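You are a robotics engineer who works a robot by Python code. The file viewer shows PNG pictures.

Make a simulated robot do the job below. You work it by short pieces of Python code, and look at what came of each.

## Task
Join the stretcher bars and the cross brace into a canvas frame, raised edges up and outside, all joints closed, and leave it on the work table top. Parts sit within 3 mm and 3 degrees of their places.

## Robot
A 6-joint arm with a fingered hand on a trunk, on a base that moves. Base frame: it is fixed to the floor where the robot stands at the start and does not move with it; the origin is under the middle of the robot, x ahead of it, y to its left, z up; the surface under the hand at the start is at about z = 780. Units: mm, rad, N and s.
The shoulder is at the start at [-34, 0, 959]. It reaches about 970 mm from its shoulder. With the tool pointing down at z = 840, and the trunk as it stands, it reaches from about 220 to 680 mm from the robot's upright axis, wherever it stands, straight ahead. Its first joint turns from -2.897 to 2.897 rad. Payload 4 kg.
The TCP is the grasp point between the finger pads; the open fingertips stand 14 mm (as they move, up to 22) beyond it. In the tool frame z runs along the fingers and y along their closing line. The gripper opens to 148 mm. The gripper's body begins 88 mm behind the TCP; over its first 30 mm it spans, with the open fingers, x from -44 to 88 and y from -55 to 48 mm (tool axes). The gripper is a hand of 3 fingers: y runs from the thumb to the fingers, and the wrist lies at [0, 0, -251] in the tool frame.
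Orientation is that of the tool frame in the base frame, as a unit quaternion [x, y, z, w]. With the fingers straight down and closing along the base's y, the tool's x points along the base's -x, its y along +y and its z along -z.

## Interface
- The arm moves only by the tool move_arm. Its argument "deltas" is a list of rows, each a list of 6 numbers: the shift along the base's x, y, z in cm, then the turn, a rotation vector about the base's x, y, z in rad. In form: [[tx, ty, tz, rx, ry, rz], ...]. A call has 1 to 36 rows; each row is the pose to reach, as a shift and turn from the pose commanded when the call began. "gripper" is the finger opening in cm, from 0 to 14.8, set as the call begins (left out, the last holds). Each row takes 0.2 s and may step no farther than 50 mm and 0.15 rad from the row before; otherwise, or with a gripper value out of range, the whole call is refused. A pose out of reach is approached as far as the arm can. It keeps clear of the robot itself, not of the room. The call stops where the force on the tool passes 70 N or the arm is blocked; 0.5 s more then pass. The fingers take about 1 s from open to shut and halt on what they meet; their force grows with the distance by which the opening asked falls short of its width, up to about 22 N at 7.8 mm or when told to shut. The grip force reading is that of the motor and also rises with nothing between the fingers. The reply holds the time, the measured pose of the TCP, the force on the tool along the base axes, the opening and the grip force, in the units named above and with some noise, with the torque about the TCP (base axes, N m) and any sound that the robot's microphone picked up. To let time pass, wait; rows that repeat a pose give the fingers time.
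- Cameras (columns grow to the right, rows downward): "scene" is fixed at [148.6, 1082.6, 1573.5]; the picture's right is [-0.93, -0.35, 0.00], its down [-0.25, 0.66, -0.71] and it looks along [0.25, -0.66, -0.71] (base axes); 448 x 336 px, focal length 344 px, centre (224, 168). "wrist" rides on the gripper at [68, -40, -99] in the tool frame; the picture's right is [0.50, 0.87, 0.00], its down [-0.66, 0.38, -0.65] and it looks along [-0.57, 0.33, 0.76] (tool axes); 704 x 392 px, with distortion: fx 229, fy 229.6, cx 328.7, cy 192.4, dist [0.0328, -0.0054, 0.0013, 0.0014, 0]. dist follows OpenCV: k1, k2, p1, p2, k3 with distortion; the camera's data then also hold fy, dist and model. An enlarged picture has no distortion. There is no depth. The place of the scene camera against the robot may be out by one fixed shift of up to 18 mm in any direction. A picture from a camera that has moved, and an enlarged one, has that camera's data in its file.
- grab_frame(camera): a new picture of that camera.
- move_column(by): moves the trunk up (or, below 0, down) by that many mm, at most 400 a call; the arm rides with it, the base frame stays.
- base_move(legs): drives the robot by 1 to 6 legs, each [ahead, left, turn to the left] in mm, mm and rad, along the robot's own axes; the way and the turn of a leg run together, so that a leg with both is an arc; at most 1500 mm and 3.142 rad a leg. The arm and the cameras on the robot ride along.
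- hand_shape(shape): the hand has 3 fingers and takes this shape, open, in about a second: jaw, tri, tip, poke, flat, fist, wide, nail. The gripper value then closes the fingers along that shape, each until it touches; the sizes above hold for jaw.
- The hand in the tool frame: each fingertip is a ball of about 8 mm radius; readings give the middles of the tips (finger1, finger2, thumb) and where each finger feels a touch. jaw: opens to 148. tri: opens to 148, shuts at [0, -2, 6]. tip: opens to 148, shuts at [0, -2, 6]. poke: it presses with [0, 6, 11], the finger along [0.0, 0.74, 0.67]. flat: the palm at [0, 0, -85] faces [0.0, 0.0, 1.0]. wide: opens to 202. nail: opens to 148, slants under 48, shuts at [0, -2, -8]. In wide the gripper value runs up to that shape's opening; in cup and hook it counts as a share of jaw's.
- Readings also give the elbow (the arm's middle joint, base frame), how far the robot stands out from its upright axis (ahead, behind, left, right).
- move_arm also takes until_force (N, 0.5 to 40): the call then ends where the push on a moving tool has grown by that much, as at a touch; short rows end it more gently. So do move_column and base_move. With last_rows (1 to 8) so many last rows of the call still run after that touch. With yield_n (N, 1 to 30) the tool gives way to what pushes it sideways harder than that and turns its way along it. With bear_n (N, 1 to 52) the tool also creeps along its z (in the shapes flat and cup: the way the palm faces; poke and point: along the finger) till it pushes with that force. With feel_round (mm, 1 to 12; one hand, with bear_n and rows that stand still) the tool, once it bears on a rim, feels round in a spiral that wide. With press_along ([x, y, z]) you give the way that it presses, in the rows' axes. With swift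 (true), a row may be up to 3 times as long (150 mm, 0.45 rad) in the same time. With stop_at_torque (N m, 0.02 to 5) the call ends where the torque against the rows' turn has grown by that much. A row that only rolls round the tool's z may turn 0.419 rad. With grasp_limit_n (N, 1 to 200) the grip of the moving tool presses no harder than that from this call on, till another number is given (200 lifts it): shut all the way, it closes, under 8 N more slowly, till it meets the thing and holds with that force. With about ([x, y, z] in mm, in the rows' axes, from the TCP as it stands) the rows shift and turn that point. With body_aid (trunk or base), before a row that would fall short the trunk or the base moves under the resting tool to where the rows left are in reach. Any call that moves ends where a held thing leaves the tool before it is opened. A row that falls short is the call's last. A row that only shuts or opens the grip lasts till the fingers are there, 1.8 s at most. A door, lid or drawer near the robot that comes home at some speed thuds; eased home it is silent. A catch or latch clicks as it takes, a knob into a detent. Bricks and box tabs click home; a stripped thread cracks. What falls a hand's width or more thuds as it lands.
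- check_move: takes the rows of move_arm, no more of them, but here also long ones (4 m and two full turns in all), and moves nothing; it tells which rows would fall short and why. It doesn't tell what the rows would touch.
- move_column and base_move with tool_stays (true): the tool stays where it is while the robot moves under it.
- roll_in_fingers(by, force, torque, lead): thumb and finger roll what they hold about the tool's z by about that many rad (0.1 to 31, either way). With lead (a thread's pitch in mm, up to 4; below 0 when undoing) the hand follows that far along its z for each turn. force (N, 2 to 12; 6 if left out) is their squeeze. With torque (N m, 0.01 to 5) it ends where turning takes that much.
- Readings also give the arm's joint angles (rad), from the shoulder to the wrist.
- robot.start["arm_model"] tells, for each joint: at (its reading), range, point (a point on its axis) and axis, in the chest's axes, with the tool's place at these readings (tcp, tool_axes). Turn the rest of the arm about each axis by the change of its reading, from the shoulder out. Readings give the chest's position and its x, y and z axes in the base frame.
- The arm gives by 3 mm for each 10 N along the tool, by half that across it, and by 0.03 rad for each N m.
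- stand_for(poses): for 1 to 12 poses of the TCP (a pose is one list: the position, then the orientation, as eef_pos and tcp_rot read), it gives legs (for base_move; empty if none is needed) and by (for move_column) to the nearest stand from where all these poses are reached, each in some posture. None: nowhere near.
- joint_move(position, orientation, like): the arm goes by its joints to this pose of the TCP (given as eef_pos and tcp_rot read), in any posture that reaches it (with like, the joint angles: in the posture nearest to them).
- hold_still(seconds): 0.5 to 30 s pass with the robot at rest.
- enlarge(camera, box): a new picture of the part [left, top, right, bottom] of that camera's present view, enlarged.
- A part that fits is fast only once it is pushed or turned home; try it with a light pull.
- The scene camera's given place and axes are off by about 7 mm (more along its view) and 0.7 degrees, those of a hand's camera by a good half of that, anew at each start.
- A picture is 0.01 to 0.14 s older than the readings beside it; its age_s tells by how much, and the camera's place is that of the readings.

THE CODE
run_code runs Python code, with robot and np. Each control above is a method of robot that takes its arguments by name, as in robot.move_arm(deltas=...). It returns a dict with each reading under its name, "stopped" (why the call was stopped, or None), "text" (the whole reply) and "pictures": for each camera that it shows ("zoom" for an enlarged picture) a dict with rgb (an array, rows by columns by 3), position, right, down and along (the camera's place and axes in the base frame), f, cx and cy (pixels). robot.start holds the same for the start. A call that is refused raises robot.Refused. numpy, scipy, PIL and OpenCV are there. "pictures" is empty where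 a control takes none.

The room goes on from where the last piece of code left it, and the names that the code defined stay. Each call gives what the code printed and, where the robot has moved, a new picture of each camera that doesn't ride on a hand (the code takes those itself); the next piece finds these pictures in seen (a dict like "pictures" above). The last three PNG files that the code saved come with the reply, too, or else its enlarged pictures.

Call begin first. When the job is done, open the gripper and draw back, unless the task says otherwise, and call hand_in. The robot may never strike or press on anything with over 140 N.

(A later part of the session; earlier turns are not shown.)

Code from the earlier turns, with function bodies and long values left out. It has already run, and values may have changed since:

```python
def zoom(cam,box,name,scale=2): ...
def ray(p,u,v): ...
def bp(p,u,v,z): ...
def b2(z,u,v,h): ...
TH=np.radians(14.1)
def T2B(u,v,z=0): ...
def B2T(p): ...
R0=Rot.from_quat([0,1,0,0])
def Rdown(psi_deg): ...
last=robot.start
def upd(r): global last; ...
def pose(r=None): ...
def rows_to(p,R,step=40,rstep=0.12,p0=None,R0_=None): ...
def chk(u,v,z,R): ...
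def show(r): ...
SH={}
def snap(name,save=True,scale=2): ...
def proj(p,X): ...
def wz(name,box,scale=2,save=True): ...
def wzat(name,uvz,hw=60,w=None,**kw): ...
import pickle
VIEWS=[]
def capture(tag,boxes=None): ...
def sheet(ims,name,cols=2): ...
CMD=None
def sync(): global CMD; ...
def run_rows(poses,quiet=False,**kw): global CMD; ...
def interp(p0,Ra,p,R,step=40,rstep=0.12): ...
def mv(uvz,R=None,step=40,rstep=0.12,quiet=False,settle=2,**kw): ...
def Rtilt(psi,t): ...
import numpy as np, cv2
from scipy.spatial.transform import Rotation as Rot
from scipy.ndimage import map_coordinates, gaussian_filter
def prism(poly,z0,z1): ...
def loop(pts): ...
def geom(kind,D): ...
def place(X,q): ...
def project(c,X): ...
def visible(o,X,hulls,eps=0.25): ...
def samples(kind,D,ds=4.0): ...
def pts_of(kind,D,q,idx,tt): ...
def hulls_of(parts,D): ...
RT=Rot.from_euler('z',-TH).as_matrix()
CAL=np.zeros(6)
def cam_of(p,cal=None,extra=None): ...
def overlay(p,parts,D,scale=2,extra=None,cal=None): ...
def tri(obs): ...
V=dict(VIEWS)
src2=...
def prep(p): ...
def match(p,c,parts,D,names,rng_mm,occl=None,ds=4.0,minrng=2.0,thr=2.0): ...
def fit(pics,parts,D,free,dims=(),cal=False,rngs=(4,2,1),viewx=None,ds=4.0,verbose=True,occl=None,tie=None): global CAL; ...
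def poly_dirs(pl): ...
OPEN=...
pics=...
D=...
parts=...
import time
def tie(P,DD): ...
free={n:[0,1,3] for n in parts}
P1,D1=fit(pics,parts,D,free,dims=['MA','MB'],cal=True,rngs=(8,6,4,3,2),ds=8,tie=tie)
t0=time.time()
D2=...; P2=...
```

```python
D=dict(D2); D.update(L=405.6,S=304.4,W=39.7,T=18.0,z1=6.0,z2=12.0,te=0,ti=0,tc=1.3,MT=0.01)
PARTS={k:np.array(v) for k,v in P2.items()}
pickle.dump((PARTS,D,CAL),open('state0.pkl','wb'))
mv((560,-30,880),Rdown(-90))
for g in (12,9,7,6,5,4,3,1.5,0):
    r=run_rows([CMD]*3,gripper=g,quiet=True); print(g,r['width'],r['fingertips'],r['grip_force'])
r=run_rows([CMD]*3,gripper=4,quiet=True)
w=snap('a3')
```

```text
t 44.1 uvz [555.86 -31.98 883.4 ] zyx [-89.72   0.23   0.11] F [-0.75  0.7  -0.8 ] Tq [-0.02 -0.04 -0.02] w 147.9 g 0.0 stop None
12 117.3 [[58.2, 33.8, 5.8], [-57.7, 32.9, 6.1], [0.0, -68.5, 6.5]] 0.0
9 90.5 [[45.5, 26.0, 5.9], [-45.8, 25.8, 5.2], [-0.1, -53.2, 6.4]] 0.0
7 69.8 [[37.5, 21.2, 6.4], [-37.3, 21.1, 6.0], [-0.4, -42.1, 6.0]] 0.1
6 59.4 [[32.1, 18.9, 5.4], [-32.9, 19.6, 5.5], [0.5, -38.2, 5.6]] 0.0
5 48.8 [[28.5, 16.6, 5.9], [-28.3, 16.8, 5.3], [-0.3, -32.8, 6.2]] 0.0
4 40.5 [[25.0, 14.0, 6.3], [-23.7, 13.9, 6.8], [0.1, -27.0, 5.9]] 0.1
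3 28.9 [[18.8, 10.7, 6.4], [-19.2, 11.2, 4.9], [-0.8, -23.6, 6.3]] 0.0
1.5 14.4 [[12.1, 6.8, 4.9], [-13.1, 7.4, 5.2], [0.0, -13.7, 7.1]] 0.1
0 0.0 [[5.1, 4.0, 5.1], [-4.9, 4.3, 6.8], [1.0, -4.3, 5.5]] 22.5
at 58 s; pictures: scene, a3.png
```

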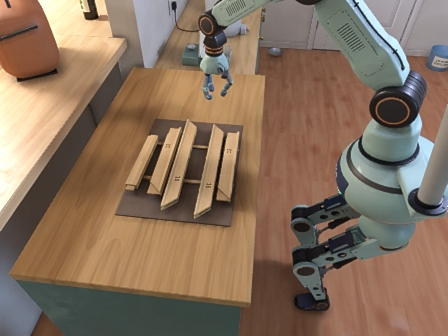

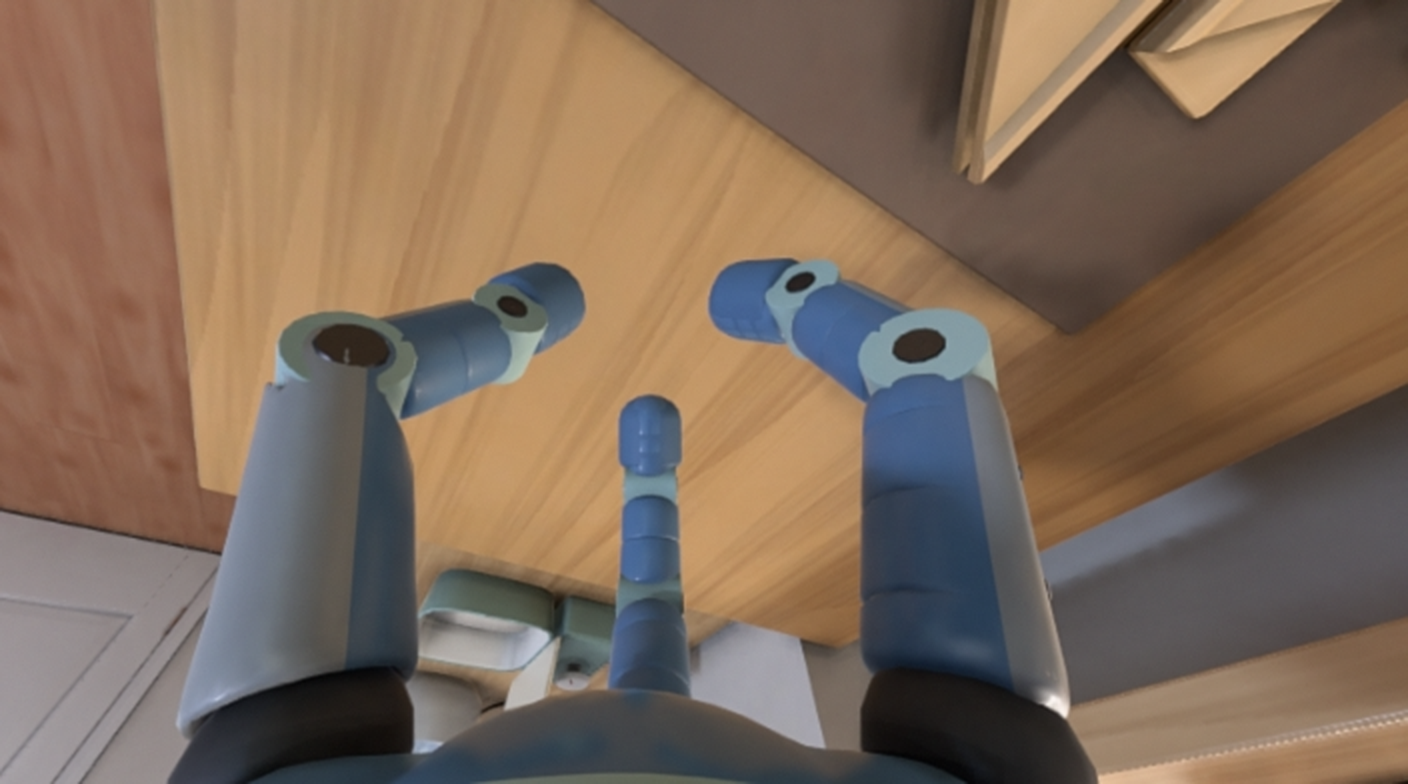

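```python
def meas(n=3,dt=0.5):
    ps=[];qs=[]
    for i in range(n):
        r=upd(robot.hold_still(seconds=dt)); ps.append(r['eef_pos']); qs.append(r['tcp_rot'])
    return np.mean(ps,0),Rot.from_quat(qs).mean()
for i in range(3): show(upd(robot.hold_still(seconds=0.5)))
def fine(uvz,R=None,tol=0.6,rtol=0.004,n=3,quiet=False,**kw):
    global CMD
    if R is None: R=CMD[1]
    r=mv(uvz,R,quiet=True,**kw)
    if r['stopped']: show(r); return r
    for i in range(n):
        p,Rm=meas(2); CMD=(p,Rm)
        e=np.linalg.norm(p-T2B(*uvz)); er=(R*Rm.inv()).magnitude()
        if e<tol and er<rtol: CMD=(T2B(*uvz),R); break
        r=mv(uvz,R,quiet=True)
    if not quiet: show(last)
    return last
fine((560,-40,815),Rdown(-90))
def touch(duvz,f=3,step=2.0,**kw):
    p=B2T(CMD[0])+np.array(duvz,float)
    return mv(p,None,step=step,settle=0,until_force=f,**kw)
r=touch((0,0,-30)); print(r['text'])
r=upd(robot.hold_still(seconds=1)); show(r)
```

```text
t 58.3 uvz [555.88 -31.88 883.5 ] zyx [-89.81   0.3    0.2 ] F [-0.46 -0.19 -0.2 ] Tq [-0.01  0.    0.02] w 39.4 g 0.1 stop None
t 58.8 uvz [555.88 -31.88 883.5 ] zyx [-89.81   0.3    0.2 ] F [ 0.46 -0.22  0.  ] Tq [-0.01  0.    0.04] w 39.4 g 0.1 stop None
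t 59.3 uvz [555.88 -31.88 883.5 ] zyx [-89.81   0.3    0.2 ] F [ 0.27  0.24 -0.2 ] Tq [-0.01  0.03  0.  ] w 39.4 g 0.1 stop None
t 65.4 uvz [562.64 -40.28 814.8 ] zyx [-89.81   0.39   0.13] F [-0.41  0.41 -0.4 ] Tq [ 0.   -0.02 -0.01] w 39.4 g 0.0 stop None
t 68.1 uvz [560.6  -38.94 796.3 ] zyx [-89.81   0.39   0.13] F [-0.83 -0.82  0.4 ] Tq [-0.01 -0.02  0.06] w 39.7 g 0.1 stop stopped in row 11: the force on the tool changed by as much as was asked; the commanded pose now lies on the row's line, as far along as the tool got
clock: 68.1
eef_pos: [553.2, 98.8, 796.3]
tcp_rot: [0.614, 0.79, 0.003, -0.002]
ft_force: [-0.6, -1.0, 0.4]
wrist_torque: [-0.01, -0.02, 0.06]
width: 39.7
grip_force: 0.1
shape: jaw
fingertips: [[24.2, 13.3, 6.3], [-24.4, 14.2, 6.1], [0.3, -27.8, 5.2]]
joint angles: [0.45, 0.726, 0.0, 1.48, 0.117, 0.78, -0.522]
elbow: [292.2, 161.9, 1266.1]
joints allow a turn about the tool's z of: [3.491, -2.443]
trunk travel left (down, up): [-210.0, 107.0]
robot x, y, heading: [17.0, 214.7, 0.253]
stands out: [549.0, 307.0, 340.0, 314.0]
chest position: [-48.1, 199.9, 1063.0]
chest axes: [[0.9526, 0.2488, -0.1752], [-0.2527, 0.9675, 0.0], [0.1695, 0.0443, 0.9845]]
stopped in row 11: the force on the tool changed by as much as was asked; the commanded pose now lies on the row's line, as far along as the tool got
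t 69.1 uvz [560.6  -38.94 796.3 ] zyx [-89.81   0.39   0.13] F [ 0.39 -0.51 -0.2 ] Tq [-0.   -0.02 -0.02] w 39.7 g 0.1 stop None
at 69 s; pictures: scene
```

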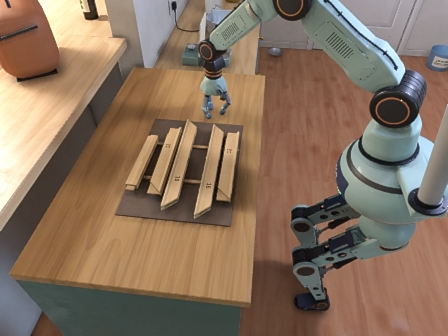

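```python
def rel(d,n=1,settle=3,dR=None,**kw):
    p=B2T(CMD[0])+np.array(d,float); R=CMD[1] if dR is None else Rot.from_rotvec(RT.T@np.radians(dR))*CMD[1]
    return mv(p,R,step=max(np.linalg.norm(d)/n,1e-3)+1e-6,settle=settle,**kw)
for i in range(4): 
    r=rel((0,0,-1)); 
    if r['ft_force'][2]>5: break
print(r['text'][:420])
rel((0,0,15))
for d in [(1,0,0)]*4+[(-1,0,0)]*6+[(0,1,0)]*3+[(0,-1,0)]*4: print(d,end=' '); rel(d)
```

```text
t 70.0 uvz [560.6  -38.94 796.2 ] zyx [-89.81   0.39   0.13] F [0.44 0.1  2.8 ] Tq [-0.03  0.02  0.03] w 39.7 g 0.0 stop None
t 71.0 uvz [560.6  -38.94 795.8 ] zyx [-89.81   0.46   0.22] F [-0.27 -0.24  4.8 ] Tq [-0.03 -0.   -0.01] w 40.4 g 0.1 stop None
t 72.0 uvz [560.16 -40.28 793.5 ] zyx [-89.81   0.3    0.2 ] F [0.44 0.92 6.2 ] Tq [-0.02  0.01  0.  ] w 40.6 g 0.0 stop None
clock: 72.0
eef_pos: [553.1, 97.4, 793.5]
tcp_rot: [0.614, 0.79, 0.003, -0.001]
ft_force: [0.2, 1.0, 6.2]
mean force: [-0.62, 1.2, 7.31]
wrist_torque: [-0.02, 0.01, 0.0]
width: 40.6
grip_force: 0.0
shape: jaw
fingertips: [[24.2, 13.3, 6.3], [-24.4, 14.2, 6.1], [-0.1, -27.3, 6.1]]
touch: [[22.7, 14.0, 15.2], [-23.3, 11.9, 14.7], [-1.4, -29.9, 14.9]]
joint angles: [0.452, 0.728, 0.0, 1.478, 0.117, 0.778, -0.522]
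elbow:
t 72.9 uvz [559.97 -40.23 806.8 ] zyx [-90.29   0.25  -0.05] F [-0.7  -0.34  0.2 ] Tq [-0.02 -0.   -0.07] w 38.1 g 0.0 stop None
(1, 0, 0) t 73.8 uvz [562.01 -40.33 807.1 ] zyx [-90.29   0.25  -0.05] F [0.05 0.19 0.7 ] Tq [-0.02 -0.   -0.01] w 38.1 g 0.1 stop None
(1, 0, 0) t 74.7 uvz [563.61 -39.29 806.5 ] zyx [-90.29   0.25  -0.05] F [-0.07  0.12 -0.8 ] Tq [0.   0.   0.02] w 38.1 g 0.1 stop None
(1, 0, 0) t 75.6 uvz [564.12 -40.55 808.  ] zyx [-90.29   0.25  -0.05] F [-0.29  0.49 -0.8 ] Tq [ 0.01 -0.   -0.02] w 38.1 g 0.0 stop None
(1, 0, 0) t 76.5 uvz [564.12 -40.55 808.  ] zyx [-90.29   0.25  -0.05] F [-0.7  -0.34 -0.2 ] Tq [0.   0.01 0.  ] w 38.1 g 0.0 stop None
(-1, 0, 0) t 77.4 uvz [564.43 -40.11 806.9 ] zyx [-90.29   0.25  -0.05] F [ 0.8   0.31 -0.2 ] Tq [-0.03 -0.01  0.02] w 38.1 g 0.1 stop None
(-1, 0, 0) t 78.3 uvz [564.   -40.21 807.2 ] zyx [-90.29   0.25  -0.05] F [-0.73  0.39 -0.4 ] Tq [-0.   -0.02 -0.02] w 38.1 g 0.2 stop None
(-1, 0, 0) t 79.2 uvz [562.35 -40.21 808.1 ] zyx [-90.29   0.25  -0.05] F [-0.34  0.7   0.  ] Tq [ 0.   -0.02  0.  ] w 38.1 g 0.0 stop None
(-1, 0, 0) t 80.1 uvz [559.39 -40.5  806.5 ] zyx [-90.29   0.25  -0.05] F [ 0.17 -0.15 -0.4 ] Tq [ 0.    0.02 -0.01] w 38.1 g 0.1 stop None
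(-1, 0, 0) t 81.0 uvz [559.53 -39.91 808.1 ] zyx [-90.29   0.25  -0.05] F [ 0.24 -0.27  0.1 ] Tq [-0.01  0.01  0.  ] w 38.1 g 0.0 stop None
(-1, 0, 0) t 81.9 uvz [558.78 -40.03 807.2 ] zyx [-90.29   0.25  -0.05] F [ 0.19 -0.46  0.6 ] Tq [-0.02 -0.   -0.02] w 38.1 g 0.0 stop None
(0, 1, 0) t 82.8 uvz [559.61 -39.62 806.8 ] zyx [-90.29   0.25  -0.05] F [-0.19  0.05 -0.1 ] Tq [ 0.02  0.01 -0.02] w 38.1 g 0.0 stop None
(0, 1, 0) t 83.7 uvz [559.17 -37.25 807.4 ] zyx [-90.29   0.25  -0.05] F [ 0.36  0.22 -0.7 ] Tq [ 0.05 -0.01 -0.04] w 38.1 g 0.1 stop None
(0, 1, 0) t 84.6 uvz [558.81 -35.4  808.3 ] zyx [-90.29   0.25  -0.05] F [-0.32 -0.02 -1.2 ] Tq [-0.01  0.04  0.01] w 38.1 g 0.0 stop None
(0, -1, 0) t 85.5 uvz [559.49 -37.22 807.8 ] zyx [-90.29   0.25  -0.05] F [-0.1 -0.8 -0.7] Tq [-0.01 -0.02 -0.02] w 38.1 g 0.1 stop None
(0, -1, 0) t 86.4 uvz [560.55 -39.14 807.3 ] zyx [-90.29   0.25  -0.05] F [ 0.07  0.29 -0.3 ] Tq [-0.04 -0.02  0.02] w 38.1 g 0.0 stop None
(0, -1, 0) t 87.3 uvz [559.31 -40.79 807.8 ] zyx [-90.29   0.25  -0.05] F [ 0.07 -0.12 -0.3 ] Tq [ 0.03 -0.05  0.  ] w 38.1 g 0.1 stop None
(0, -1, 0) t 88.2 uvz [558.47 -41.29 807.2 ] zyx [-90.29   0.25  -0.05] F [ 0.    0.41 -0.5 ] Tq [ 0.01 -0.    0.01] w 38.1 g 0.2 stop None
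at 88 s; pictures: scene
```

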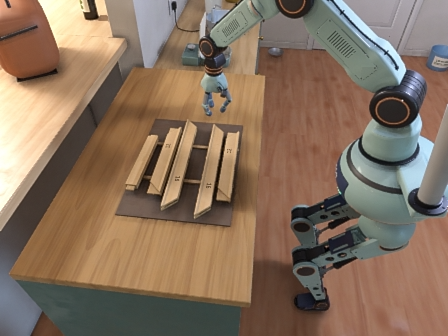

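```python
def camR(p):
    Rm=np.stack([p['right'],p['down'],p['along']],1).astype(float); U,_,Vt=np.linalg.svd(Rm); return U@Vt
ts=[];rs=[]
for t,ps in VIEWS:
    p=ps[0]; Rt=Rot.from_quat(p['rot']); ts.append(Rt.inv().apply(np.array(p['position'])-p['eef'])); rs.append(Rt.inv()*Rot.from_matrix(camR(p)))
ts=np.array(ts); RC=Rot.concatenate(rs).mean(); TC=ts.mean(0); print(TC,ts.std(0),RC.as_matrix().T,np.degrees([(RC.inv()*r).as_rotvec() for r in rs]).std(0))
w0=robot.start['pictures'].get('wrist'); 
def toolpose(p=None):
    p=p or robot.grab_frame(camera='wrist')['pictures']['wrist']
    Rt=Rot.from_matrix(camR(p))*RC.inv(); return np.array(p['position'])-Rt.apply(TC),Rt
def eul(R): return (Rot.from_euler('z',-TH)*R*R0.inv()).as_euler('ZYX',degrees=True)
for d in [(1,0,0)]*4+[(-1,0,0)]*4+[(0,1,0)]*3+[(0,0,1)]*3:
    r=rel(d,quiet=True); p,R=toolpose(); print(d,B2T(CMD[0]),B2T(np.array(r['eef_pos'])),B2T(p),eul(R))
```

```text
[ 68.09 -38.94 -99.24] [1.05 0.88 0.62] [[ 0.5   0.87  0.  ]
 [-0.66  0.38 -0.65]
 [-0.57  0.33  0.76]] [0.09 0.09 0.08]
(1, 0, 0) [559.6  -39.94 808.3 ] [559.36 -41.42 807.2 ] [560.03 -41.09 805.69] [-90.33   0.18   0.07]
(1, 0, 0) [560.6  -39.94 808.3 ] [561.09 -40.72 806.  ] [560.95 -40.27 806.47] [-90.33   0.2    0.06]
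(1, 0, 0) [561.6  -39.94 808.3 ] [561.91 -41.13 808.3 ] [563.31 -39.56 806.68] [-90.24   0.29   0.11]
(1, 0, 0) [562.6  -39.94 808.3 ] [562.95 -42.32 806.8 ] [563.04 -41.29 806.32] [-90.22   0.33   0.08]
(-1, 0, 0) [561.6  -39.94 808.3 ] [561.2  -42.29 806.8 ] [561.   -40.91 806.86] [-90.21   0.3    0.09]
(-1, 0, 0) [560.6  -39.94 808.3 ] [561.37 -42.85 806.1 ] [560.68 -42.34 807.07] [-90.24   0.28   0.07]
(-1, 0, 0) [559.6  -39.94 808.3 ] [559.39 -42.97 807.7 ] [559.78 -42.03 807.95] [-90.24   0.3    0.22]
(-1, 0, 0) [558.6  -39.94 808.3 ] [557.3  -41.41 807.6 ] [557.56 -41.92 806.88] [-90.36   0.27   0.05]
(0, 1, 0) [558.6  -38.94 808.3 ] [558.64 -39.38 807.2 ] [558.3  -38.76 807.32] [-90.25   0.3    0.02]
(0, 1, 0) [558.6  -37.94 808.3 ] [557.64 -38.82 807.4 ] [558.72 -38.59 806.49] [-90.29   0.17   0.05]
(0, 1, 0) [558.6  -36.94 808.3 ] [557.64 -38.82 807.4 ] [558.72 -38.59 806.5 ] [-90.28   0.17   0.05]
(0, 0, 1) [558.6  -36.94 809.3 ] [558.66 -37.22 808.2 ] [558.74 -37.64 808.75] [-90.22   0.38   0.06]
(0, 0, 1) [558.6  -36.94 810.3 ] [558.49 -38.72 809.2 ] [559.16 -38.4  810.67] [-90.17   0.27   0.06]
(0, 0, 1) [558.6  -36.94 811.3 ] [558.49 -38.72 809.2 ] [559.17 -38.4  810.68] [-90.17   0.27   0.06]
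at 101 s; pictures: scene
```

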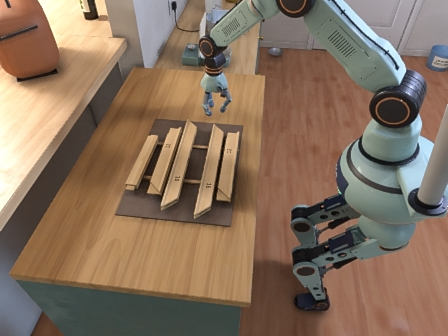

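```python
TC=np.array([68.1,-39.3,-99.2])
def resync():
    global CMD
    r=upd(robot.hold_still(seconds=0.5)); p1,R1=pose(r); p2,R2=toolpose()
    return (p1+p2)/2,Rot.concatenate([R1,R2]).mean([0.3,0.7])
def go(uvz,R=None,tol=1.2,quiet=False,**kw):
    """move, then correct once if the measured pose is clearly off"""
    global CMD
    if R is None: R=CMD[1]
    r=mv(uvz,R,quiet=True,**kw)
    if r['stopped']: show(r); return r
    for i in range(2):
        p,Rm=resync(); e=p-T2B(*uvz); er=(R*Rm.inv()).magnitude()
        if np.linalg.norm(e)<tol and er<0.004: break
        CMD=(T2B(*uvz)+0.85*e,Rm); r=mv(uvz,R,quiet=True); p,Rm=resync()
        if np.linalg.norm(p-T2B(*uvz))<2*tol: break
    if not quiet: print('at',B2T(p),eul(Rm),'w',last['width'],'g',last['grip_force'],'F',B2T(np.array(last['ft_force'])))
    return r
mv((540,0,880),Rdown(-90),gripper=14.8)
mv((487,255,880))
go((487,255,838))
r=touch((0,0,-14),f=2.5,step=1.0); 
r=rel((0,0,-0.5)); print(r.get('mean force'),r.get('touch'))
w=snap('a3')
```

```text
t 102.1 uvz [541.12   0.08 877.8 ] zyx [-90.45   0.04  -0.32] F [-0.39  0.1  -0.1 ] Tq [ 0.01 -0.02  0.  ] w 147.9 g 0.0 stop None
t 104.1 uvz [484.84 253.83 882.4 ] zyx [-90.45  -0.14  -0.18] F [ 0.1  -0.02 -0.7 ] Tq [-0.02 -0.01 -0.01] w 147.9 g 0.1 stop None
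at [487.1  255.09 837.35] [-89.88  -0.01  -0.16] w 147.9 g 0.0 F [ 0.07 -0.12 -1.1 ]
t 110.2 uvz [488.43 252.93 826.  ] zyx [-89.88  -0.07  -0.09] F [-0.48  0.95  0.3 ] Tq [ 0.01 -0.07  0.02] w 147.9 g 0.0 stop stopped in row 14: the force on the tool changed by as much as was asked; the commanded pose now lies on the row's line, as far along as the tool got
t 111.3 uvz [487.32 253.   824.6 ] zyx [-89.88  -0.16  -0.02] F [-0.44  0.32  2.  ] Tq [-0.04 -0.09  0.01] w 147.9 g 0.0 stop None
[-0.11, 0.43, 2.44] [[70.4, 41.4, 11.7], [-70.8, 40.7, 13.5], None]
at 111 s; pictures: scene, a3.png
```

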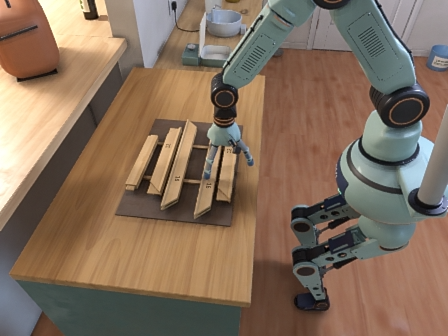

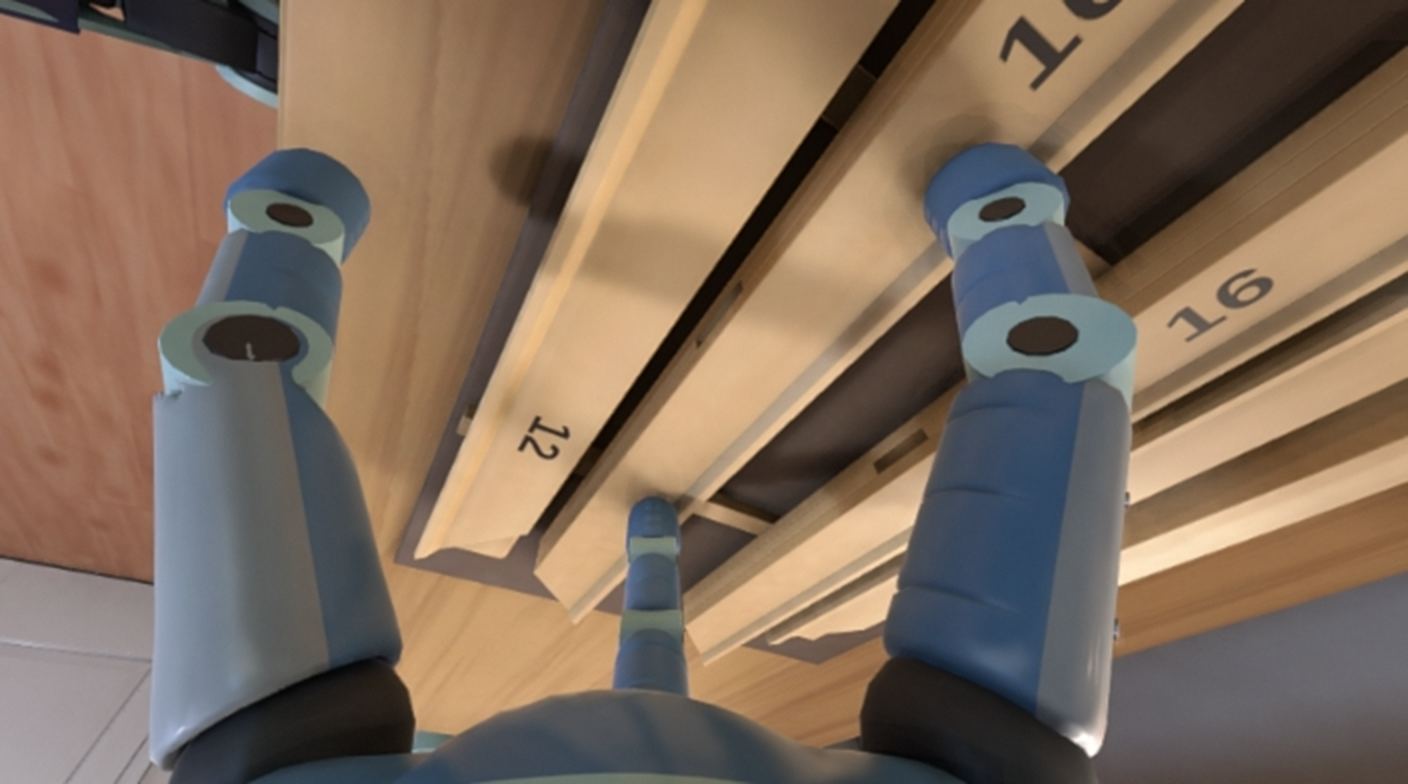

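```python
r=rel((12,0,0),n=6); print(r.get('mean force'),r.get('touch'))
r=rel((11,0,0),n=6); print(r.get('mean force'),r.get('touch'))
r=rel((0,0,40),n=3)
def look(names,guess=None,boxes=None,rngs=(6,3,1.5,1),dof=(0,1,3),polys='auto',save='ov.png',occl=None,verbose=False,update=True):
    r=upd(robot.hold_still(seconds=0.5))
    ps=[snap('_f',save=False)]+[wz('_z',b,save=False) for b in (boxes or [[180,0,480,167],[180,130,480,297]])]
    for p in ps:
        p['grp']='a'
        if r['width']>140: p['polys']=OPEN
    P={k:np.array(v,float) for k,v in PARTS.items()}
    for k,v in (guess or {}).items(): P[k]=np.array(v,float)
    fr={n:list(dof[n] if isinstance(dof,dict) else dof) for n in names}
    P,_=fit(ps,P,D,fr,rngs=rngs,verbose=verbose)
    for n in names:
        print(n,P[n],[float(v) for k,v in fit.sd.items() if k[:-1]==n])
        if update: PARTS[n]=P[n]
    if save: sheet([overlay(p,P,D,1) for p in ps[:4]],save)
    look.ps=ps
    return P
mv((520,330,900),Rdown(-100))
P=look(['L1','S1','L2','M'],{'L1':PARTS['L1']+[21,0,0,0]})
```

```text
t 113.2 uvz [500.1  254.64 824.5 ] zyx [-89.88   0.02  -0.16] F [-1.65  0.    3.9 ] Tq [ 0.06 -0.13  0.02] w 147.8 g 0.0 stop None
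[-1.41, -0.37, 3.36] [[72.2, 43.8, 11.9], [-71.5, 42.4, 11.5], None]
t 115.2 uvz [512.33 254.87 824.9 ] zyx [-89.88   0.02  -0.16] F [-2.11 -1.02  3.3 ] Tq [-0.01 -0.14  0.01] w 147.3 g 0.0 stop None
[-1.33, -0.07, 2.91] [[72.5, 45.5, 12.0], [-71.8, 42.7, 11.9], None]
t 116.5 uvz [511.43 254.17 864.5 ] zyx [-89.88   0.02  -0.16] F [-0.82  0.83 -0.6 ] Tq [-0.02 -0.03  0.01] w 148.1 g 0.0 stop None
t 117.7 uvz [521.97 332.66 897.8 ] zyx [-99.97  -0.24  -0.09] F [ 0.07 -0.12  0.1 ] Tq [ 0.03 -0.01 -0.02] w 148.1 g 0.0 stop None
L1 [547.55 268.33 796.25  90.31] [0.03, 0.2, 0.02]
S1 [472.05 247.72 796.25 -89.82] [0.02, 0.07, 0.01]
L2 [623.55 247.66 796.25  90.3 ] [0.03, 0.1, 0.02]
M [608.9  248.8  787.49   0.18] [0.03, 0.09, 0.02]
at 118 s; pictures: scene, ov.png
```

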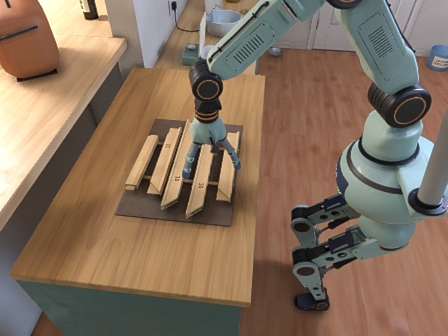

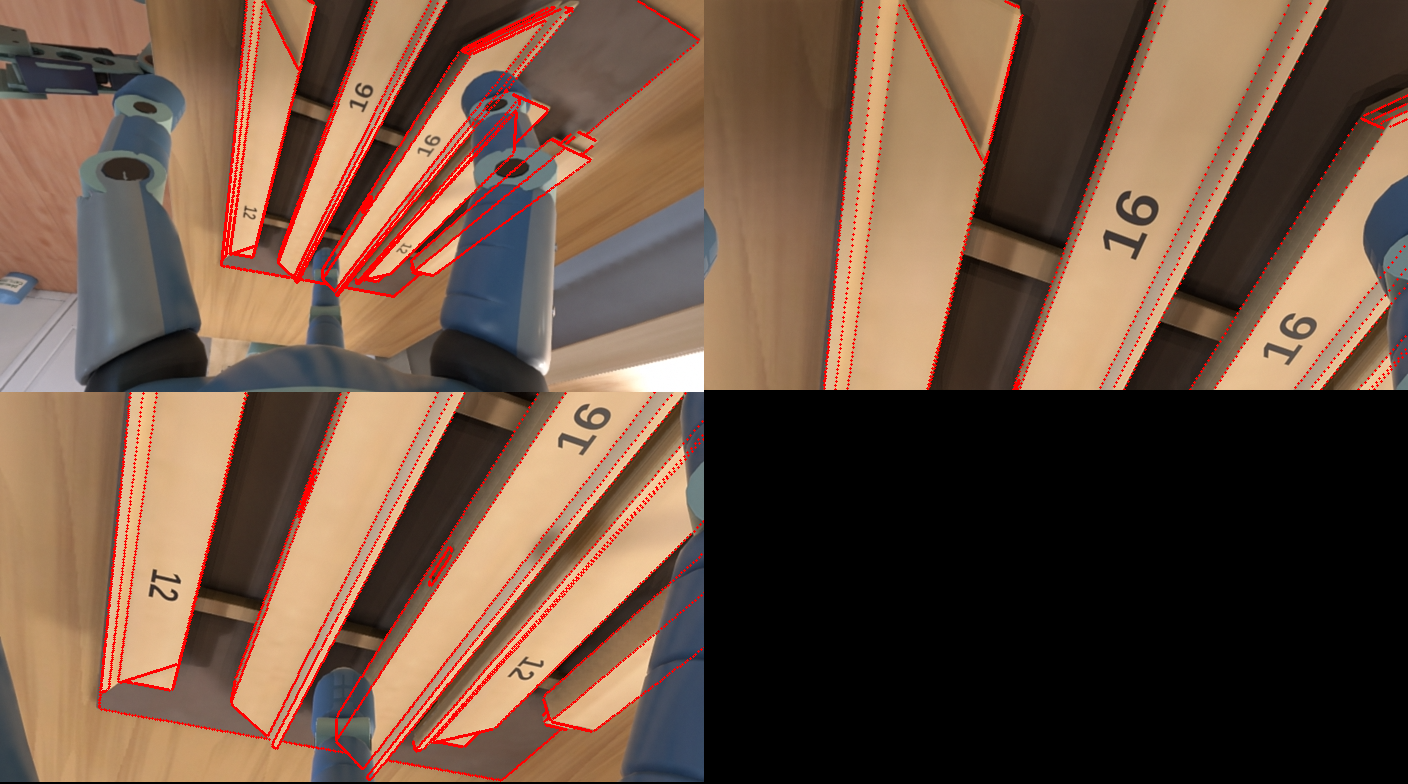

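```python
print('table edge',B2T(bp(V['c7'][1],20,54,781)),B2T(bp(V['c7'][1],690,46,781)))
PARTS.update({k:np.array(v) for k,v in P2.items() if k!='L1'}); PARTS['L1']=np.array([548.2,266,796.25,90.3])
def grasp_pose(q,psi,W=40,along=0,h=11):
    r=(W+16)/1.5; R=Rdown(psi); Rt=Rot.from_euler('z',-TH)*R
    c=place(np.array([[along,0,h]]),q)[0]
    return c-Rt.apply([0,-r/4,6]),R
g,R=grasp_pose(PARTS['L1'],-89.7); print(g)
mv((g[0],g[1],870),R,gripper=7.4)
go((g[0],g[1],840),R)
r=mv(g,R,step=4,until_force=4)
w=snap('a3')
```

```text
table edge [378.17  52.61 781.  ] [376.28 447.23 781.  ]
[557.53 266.05 813.25]
t 119.5 uvz [560.53 268.64 869.7 ] zyx [-89.72   0.02  -0.16] F [-0.15 -0.17  0.4 ] Tq [ 0.03 -0.03 -0.02] w 91.0 g 0.0 stop None
at [558.01 266.2  840.25] [-89.7    0.02   0.35] w 74.3 g 0.0 F [-0.51 -0.8   0.5 ]
t 124.1 uvz [555.82 265.08 814.9 ] zyx [-89.72  -0.04   0.32] F [-0.17 -0.68  0.3 ] Tq [-0.01 -0.01 -0.04] w 74.3 g 0.0 stop None
at 124 s; pictures: scene, a3.png
```

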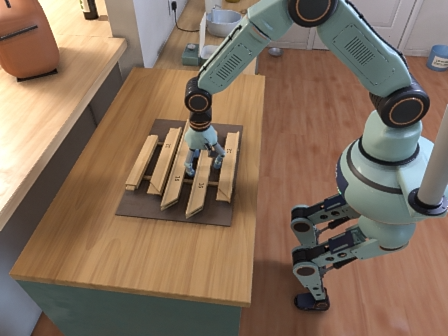

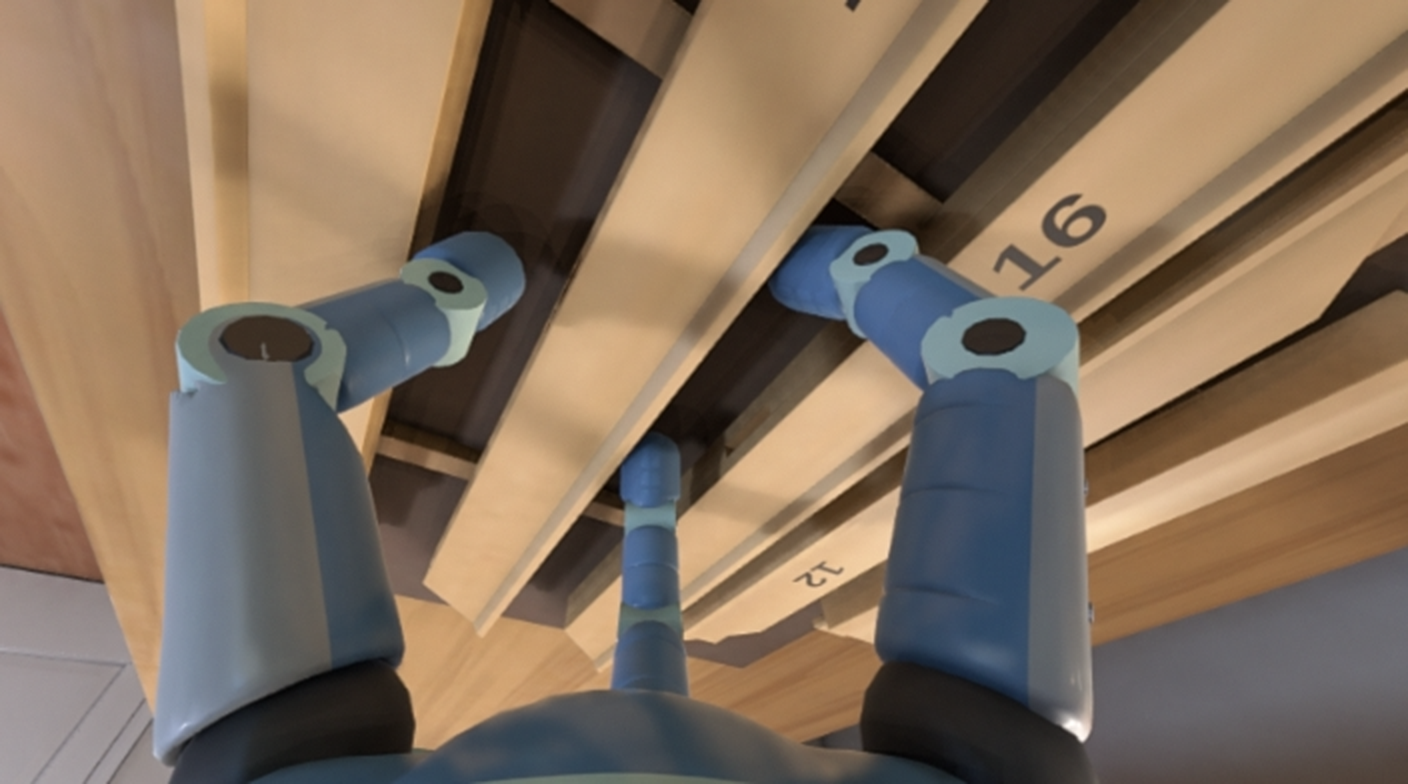

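```python
g=g+[0,-21,-0.5]
go(g,R,step=8)
r=run_rows([CMD]*3,gripper=4.5,grasp_limit_n=12); print(r['fingertips'],r.get('touch'))
r=run_rows([CMD]*3,gripper=0,grasp_limit_n=200); print(r['fingertips'],r.get('touch'),r.get('mean force'))
r=rel((0,0,25),n=5); print(r['fingertips'],r.get('touch'),r.get('mean force'))
w=snap('a3')
```

```text
at [557.83 245.69 812.26] [-89.69   0.04  -0.17] w 74.3 g 0.1 F [-0.05  0.22 -0.1 ]
t 128.2 uvz [558.42 245.46 811.6 ] zyx [-89.56   0.02  -0.16] F [-0.15 -0.58 -0.9 ] Tq [0.01 0.02 0.01] w 48.8 g 12.2 stop None
[[19.3, 16.0, 3.0], [-19.8, 15.5, 2.5], [0.3, -35.7, 5.7]] [[19.3, 9.9, 3.7], [-21.1, 9.3, 4.5], [-0.2, -29.6, 5.3]]
t 129.3 uvz [558.32 245.48 811.6 ] zyx [-89.56   0.02  -0.16] F [ 1.21  0.31 -0.5 ] Tq [-0.01  0.    0.01] w 44.3 g 22.5 stop None
[[10.2, 14.7, 0.8], [-11.4, 15.8, 0.9], [0.5, -33.9, 6.3]] [[9.9, 10.0, 4.3], [-11.5, 10.0, 3.0], [0.1, -29.6, 6.2]] [-0.04, -0.03, -0.04]
t 131.1 uvz [556.55 244.58 836.7 ] zyx [-89.56  -0.05  -0.25] F [-0.85  0.32 -0.6 ] Tq [-0.02 -0.03 -0.02] w 44.0 g 21.7 stop None
[[10.2, 14.7, 0.8], [-10.5, 15.1, 0.7], [-0.8, -35.1, 6.2]] [[10.0, 10.0, 5.3], [-9.3, 9.3, 5.0], [-0.2, -29.9, 5.6]] [-0.22, -0.29, -1.39]
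at 131 s; pictures: scene, a3.png
```

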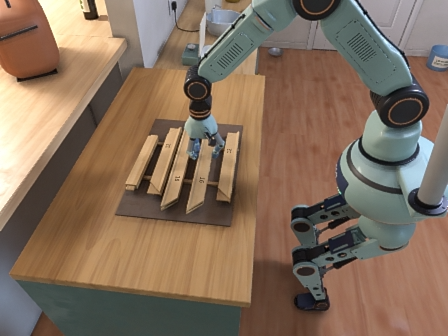

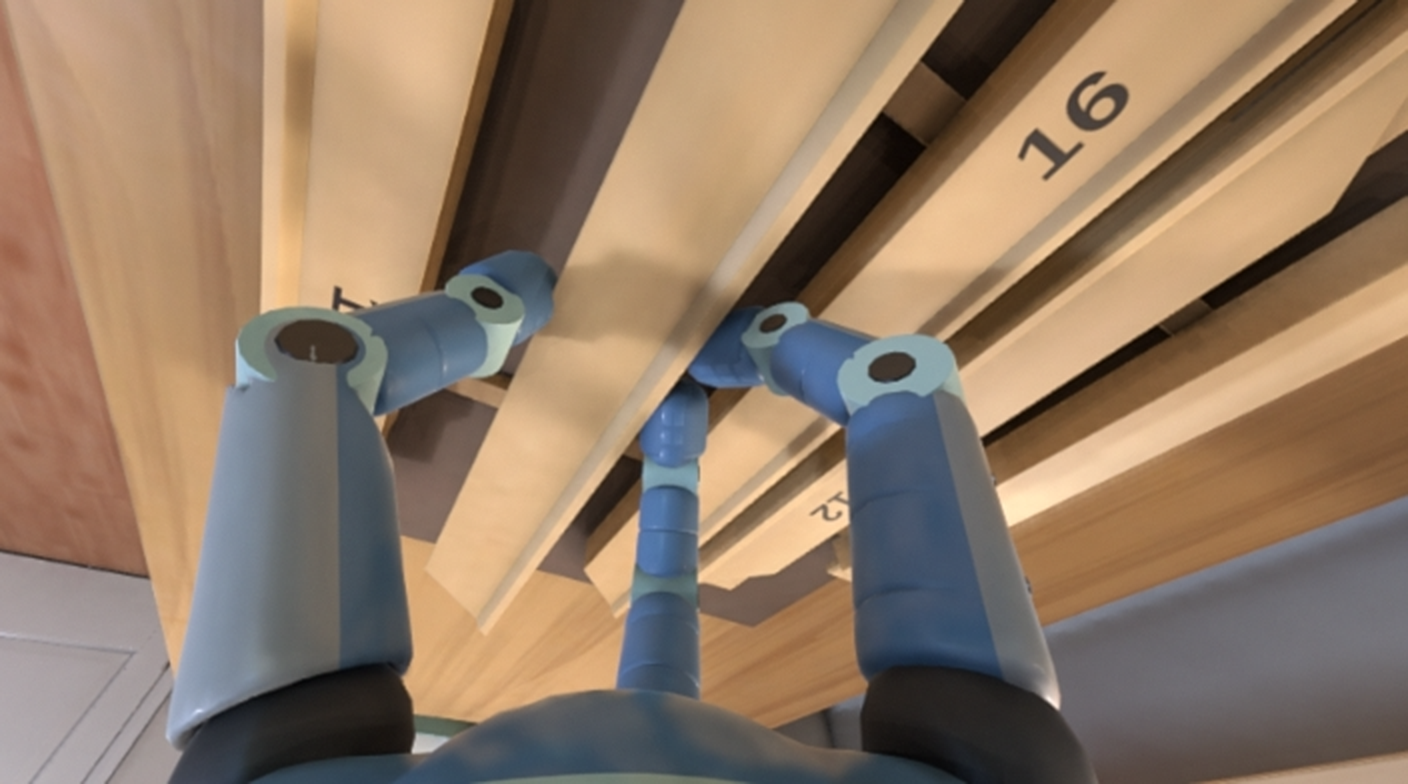

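```python
r=rel((0,0,50),n=5)
def Tq(q):
    return np.array(q[:3],float),Rot.from_euler('ZYX',[q[3],q[5] if len(q)>4 else 0,q[4] if len(q)>4 else 0],degrees=True)
def qT(p,R):
    e=R.as_euler('ZYX',degrees=True); return np.r_[p,e[0],e[2],e[1]]
RZT=Rot.from_euler('z',-TH)
def tool_T(p=None):
    pp,R=toolpose(p); return B2T(pp),RZT*R
def inhand(q,p=None):
    pt,Rt=tool_T(p); pp,Rp=Tq(q); return Rt.inv().apply(pp-pt),Rt.inv()*Rp
def from_hand(H,p=None):
    pt,Rt=tool_T(p); return qT(pt+Rt.apply(H[0]),Rt*H[1])
P=look(['L1'],{'L1':[548,266,796.25+75+2,90.3,-6,0]},dof=range(6),rngs=(5,3,2,1,0.7),verbose=True)
HL=inhand(P['L1'],look.ps[0]); print(HL[0],HL[1].as_euler('ZYX',degrees=True))
```

```text
t 132.8 uvz [555.41 244.15 885.9 ] zyx [-89.56  -0.05  -0.25] F [-0.17  0.56 -0.7 ] Tq [-0.05 -0.03 -0.02] w 43.5 g 21.8 stop None
rng 5 n 479 med 0.512 inl 0.67
rng 3 n 646 med 0.353 inl 0.75
rng 2 n 661 med 0.35 inl 0.78
rng 1 n 608 med 0.282 inl 0.86
rng 0.7 n 595 med 0.268 inl 0.88
L1 [545.68 255.36 874.83  90.6   -2.64  -0.29] [0.04, 1.16, 0.12, 0.03, 0.17, 0.11]
[ 10.06 -11.5   10.91] [ -0.25   0.38 177.25]
at 133 s; pictures: scene, ov.png
```

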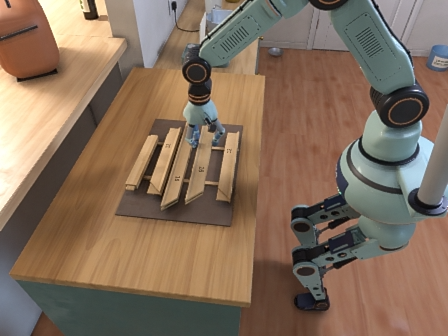

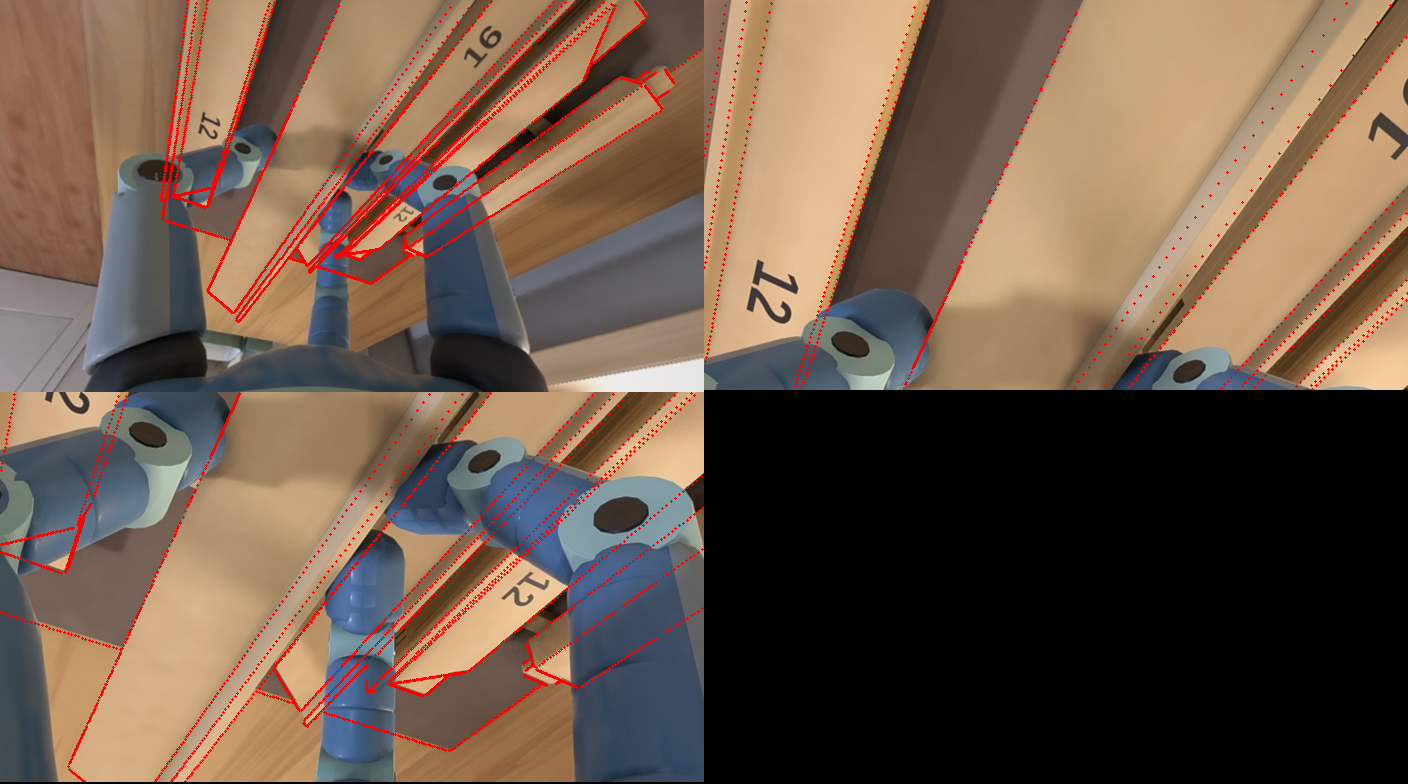

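```python
def base_to(u,v):
    global CMD
    x,y,h=last['robot x, y, heading']; d=T2B(u,v)[:2]-[x,y]; c,s=np.cos(h),np.sin(h)
    r=upd(robot.base_move(legs=[[float(c*d[0]+s*d[1]),float(-s*d[0]+c*d[1]),0.0]])); show(r)
    CMD=resync(); x,y,h=last['robot x, y, heading']; print('base',B2T(np.array([x,y,0.]))[:2],np.degrees(h-TH)); return r
base_to(105,-40)
r=mv((610,-18,886),Rdown(0),step=25,rstep=0.08)
P=look(['M'],save='ov.png',update=False)
```

```text
t 136.3 uvz [592.31   8.05 886.1 ] zyx [-90.13   0.02  -0.16] F [ 0.1  -0.02 -0.6 ] Tq [-0.02 -0.01 -0.01] w 42.4 g 22.4 stop None
base [102.76 -26.84] 0.5104237758359934
t 141.4 uvz [609.06 -16.37 886.8 ] zyx [-0.08 -0.09 -0.24] F [ 0.32  0.44 -0.8 ] Tq [-0.   -0.01  0.03] w 42.7 g 22.2 stop None
M [608.7  243.22 787.49  -0.09] [0.23, 0.03, 0.03]
at 142 s; pictures: scene, ov.png
```

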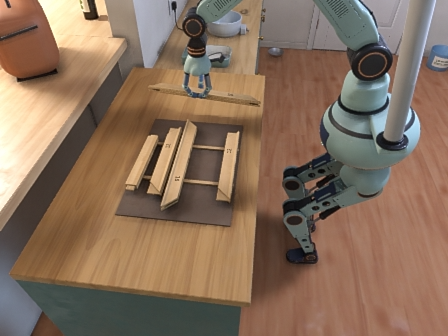

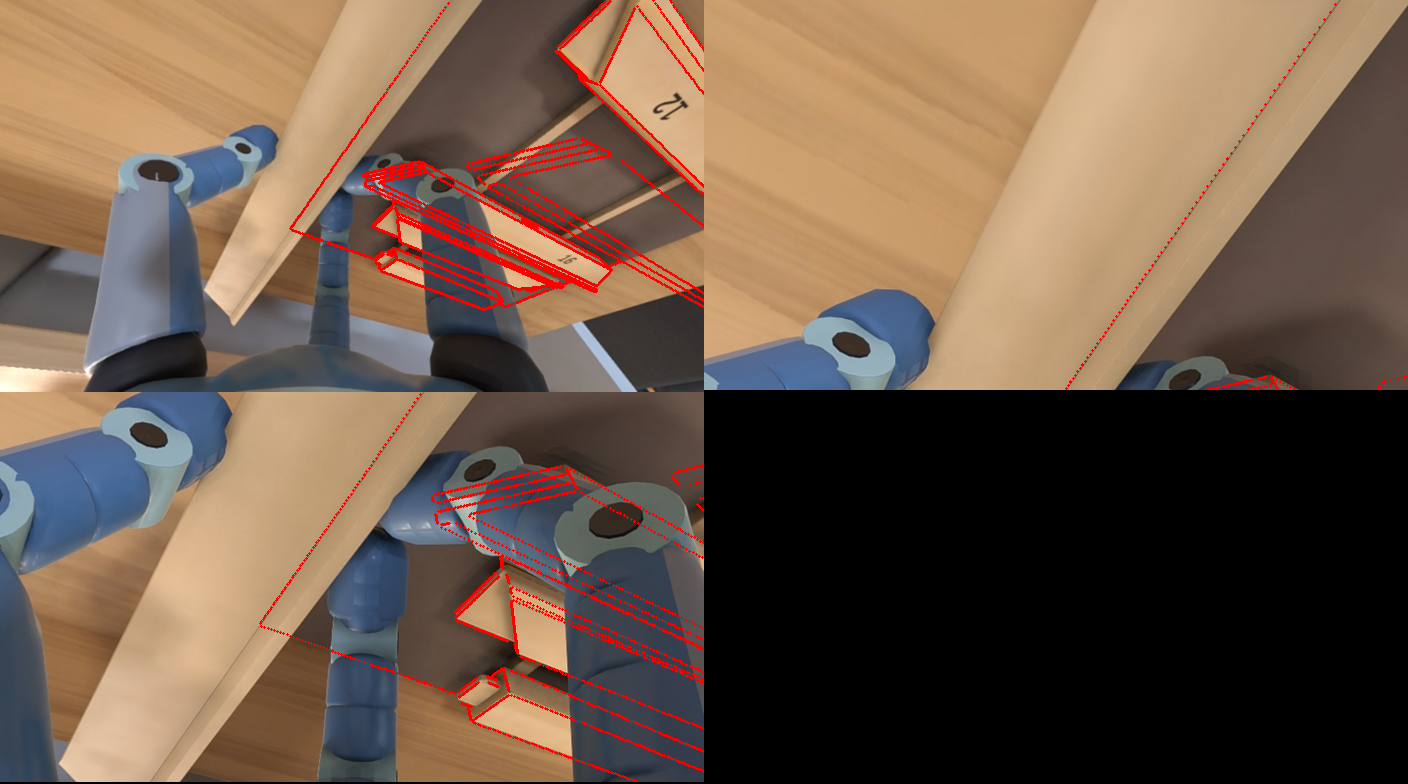

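```python
PARTS['L1']=np.array([609.6,-28,781.5,180.])
mv((630,-18,815),Rdown(0),step=15)
r=touch((0,0,-22),f=2.5,step=1.5); print(r['fingertips'],r.get('touch'))
r=run_rows([CMD]*3); print(r.get('mean force'),r.get('touch'))
z=zoom('scene',[150,85,270,175],'z1.png')
```

```text
t 143.3 uvz [630.69 -19.33 814.3 ] zyx [-0.08 -0.1  -0.13] F [-0.51  0.44 -0.9 ] Tq [-0.01 -0.03  0.01] w 43.1 g 22.0 stop None
t 146.4 uvz [630.09 -17.22 798.7 ] zyx [-0.08  0.03 -0.23] F [-0.24  0.27 -0.2 ] Tq [-0.04  0.03 -0.01] w 43.7 g 22.2 stop stopped in row 13: the force on the tool changed by as much as was asked; the commanded pose now lies on the row's line, as far along as the tool got
[[8.3, 13.8, 1.6], [-11.0, 13.4, 2.7], [-0.4, -36.4, 5.8]] [[9.5, 9.0, 5.3], [-9.9, 8.8, 4.7], [-0.2, -30.8, 5.7]]
t 147.1 uvz [630.06 -17.31 798.8 ] zyx [-0.21  0.01 -0.11] F [ 0.29 -0.07  0.  ] Tq [-0.01  0.05 -0.03] w 43.6 g 22.0 stop None
[-0.16, 0.22, 0.17] [[9.7, 9.0, 4.6], [-10.4, 9.4, 4.8], [0.0, -31.7, 6.4]]
at 147 s; pictures: scene, z1.png
```

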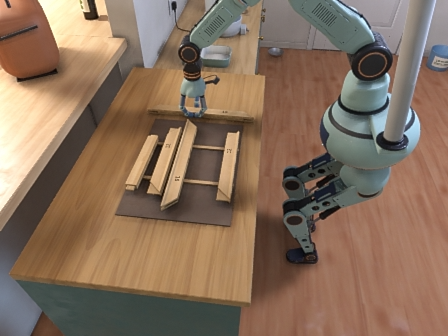

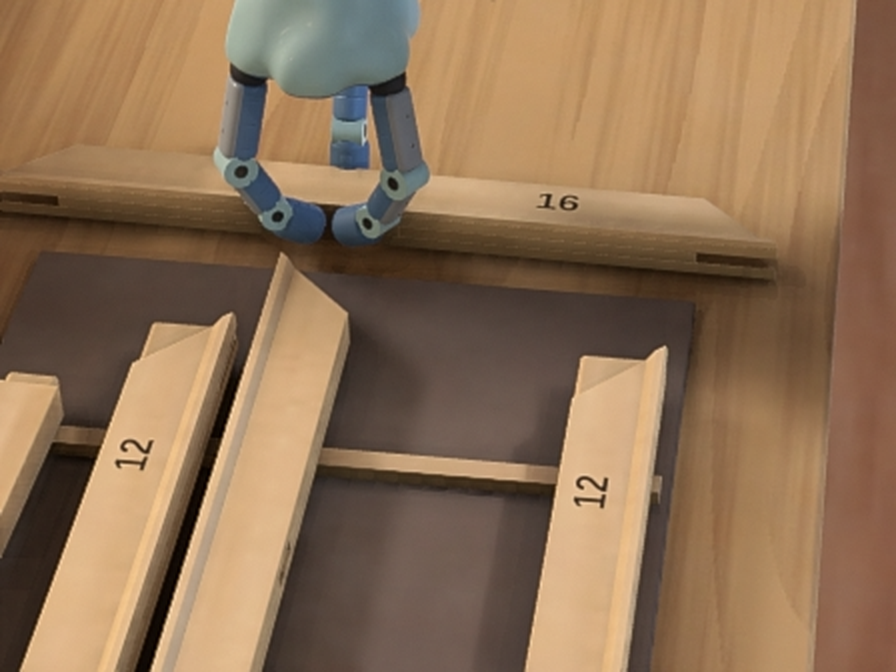

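```python
r=run_rows([CMD]*4,gripper=5.6)
r=run_rows([CMD]*3,gripper=7.4)
r=rel((0,0,40),n=4)
mv((600,-70,900),Rtilt(0,10),gripper=14.8)
P=look(['L1','M'],dof={'L1':(0,1,2,3),'M':(0,1,3)},update=False,verbose=True)
```

```text
t 148.9 uvz [630.14 -17.44 798.7 ] zyx [-0.21 -0.1  -0.13] F [-0.46 -0.61 -0.4 ] Tq [-0.01  0.    0.01] w 55.5 g 0.1 stop None
t 150.1 uvz [630.16 -17.34 798.7 ] zyx [-0.21 -0.1  -0.13] F [0.27 1.07 0.  ] Tq [ 0.01  0.03 -0.05] w 74.4 g 0.1 stop None
t 151.6 uvz [630.45 -17.82 838.8 ] zyx [-0.09 -0.09 -0.24] F [-0.44 -0.1  -0.7 ] Tq [ 0.   -0.03  0.01] w 74.3 g 0.2 stop None
t 152.8 uvz [599.1  -72.43 899.7 ] zyx [-0.51  8.33 -4.91] F [-0.29  0.07 -0.8 ] Tq [ 0.01  0.02 -0.01] w 147.0 g 0.1 stop None
rng 6 n 1544 med 1.255 inl 0.42
rng 3 n 1565 med 0.305 inl 0.76
rng 1.5 n 1548 med 0.188 inl 0.87
rng 1 n 1540 med 0.181 inl 0.89
L1 [610.87 -27.18 780.37 179.17] [0.33, 0.09, 0.27, 0.02]
M [610.82 245.65 787.49  -0.71] [0.22, 0.07, 0.06]
at 153 s; pictures: scene, ov.png
```

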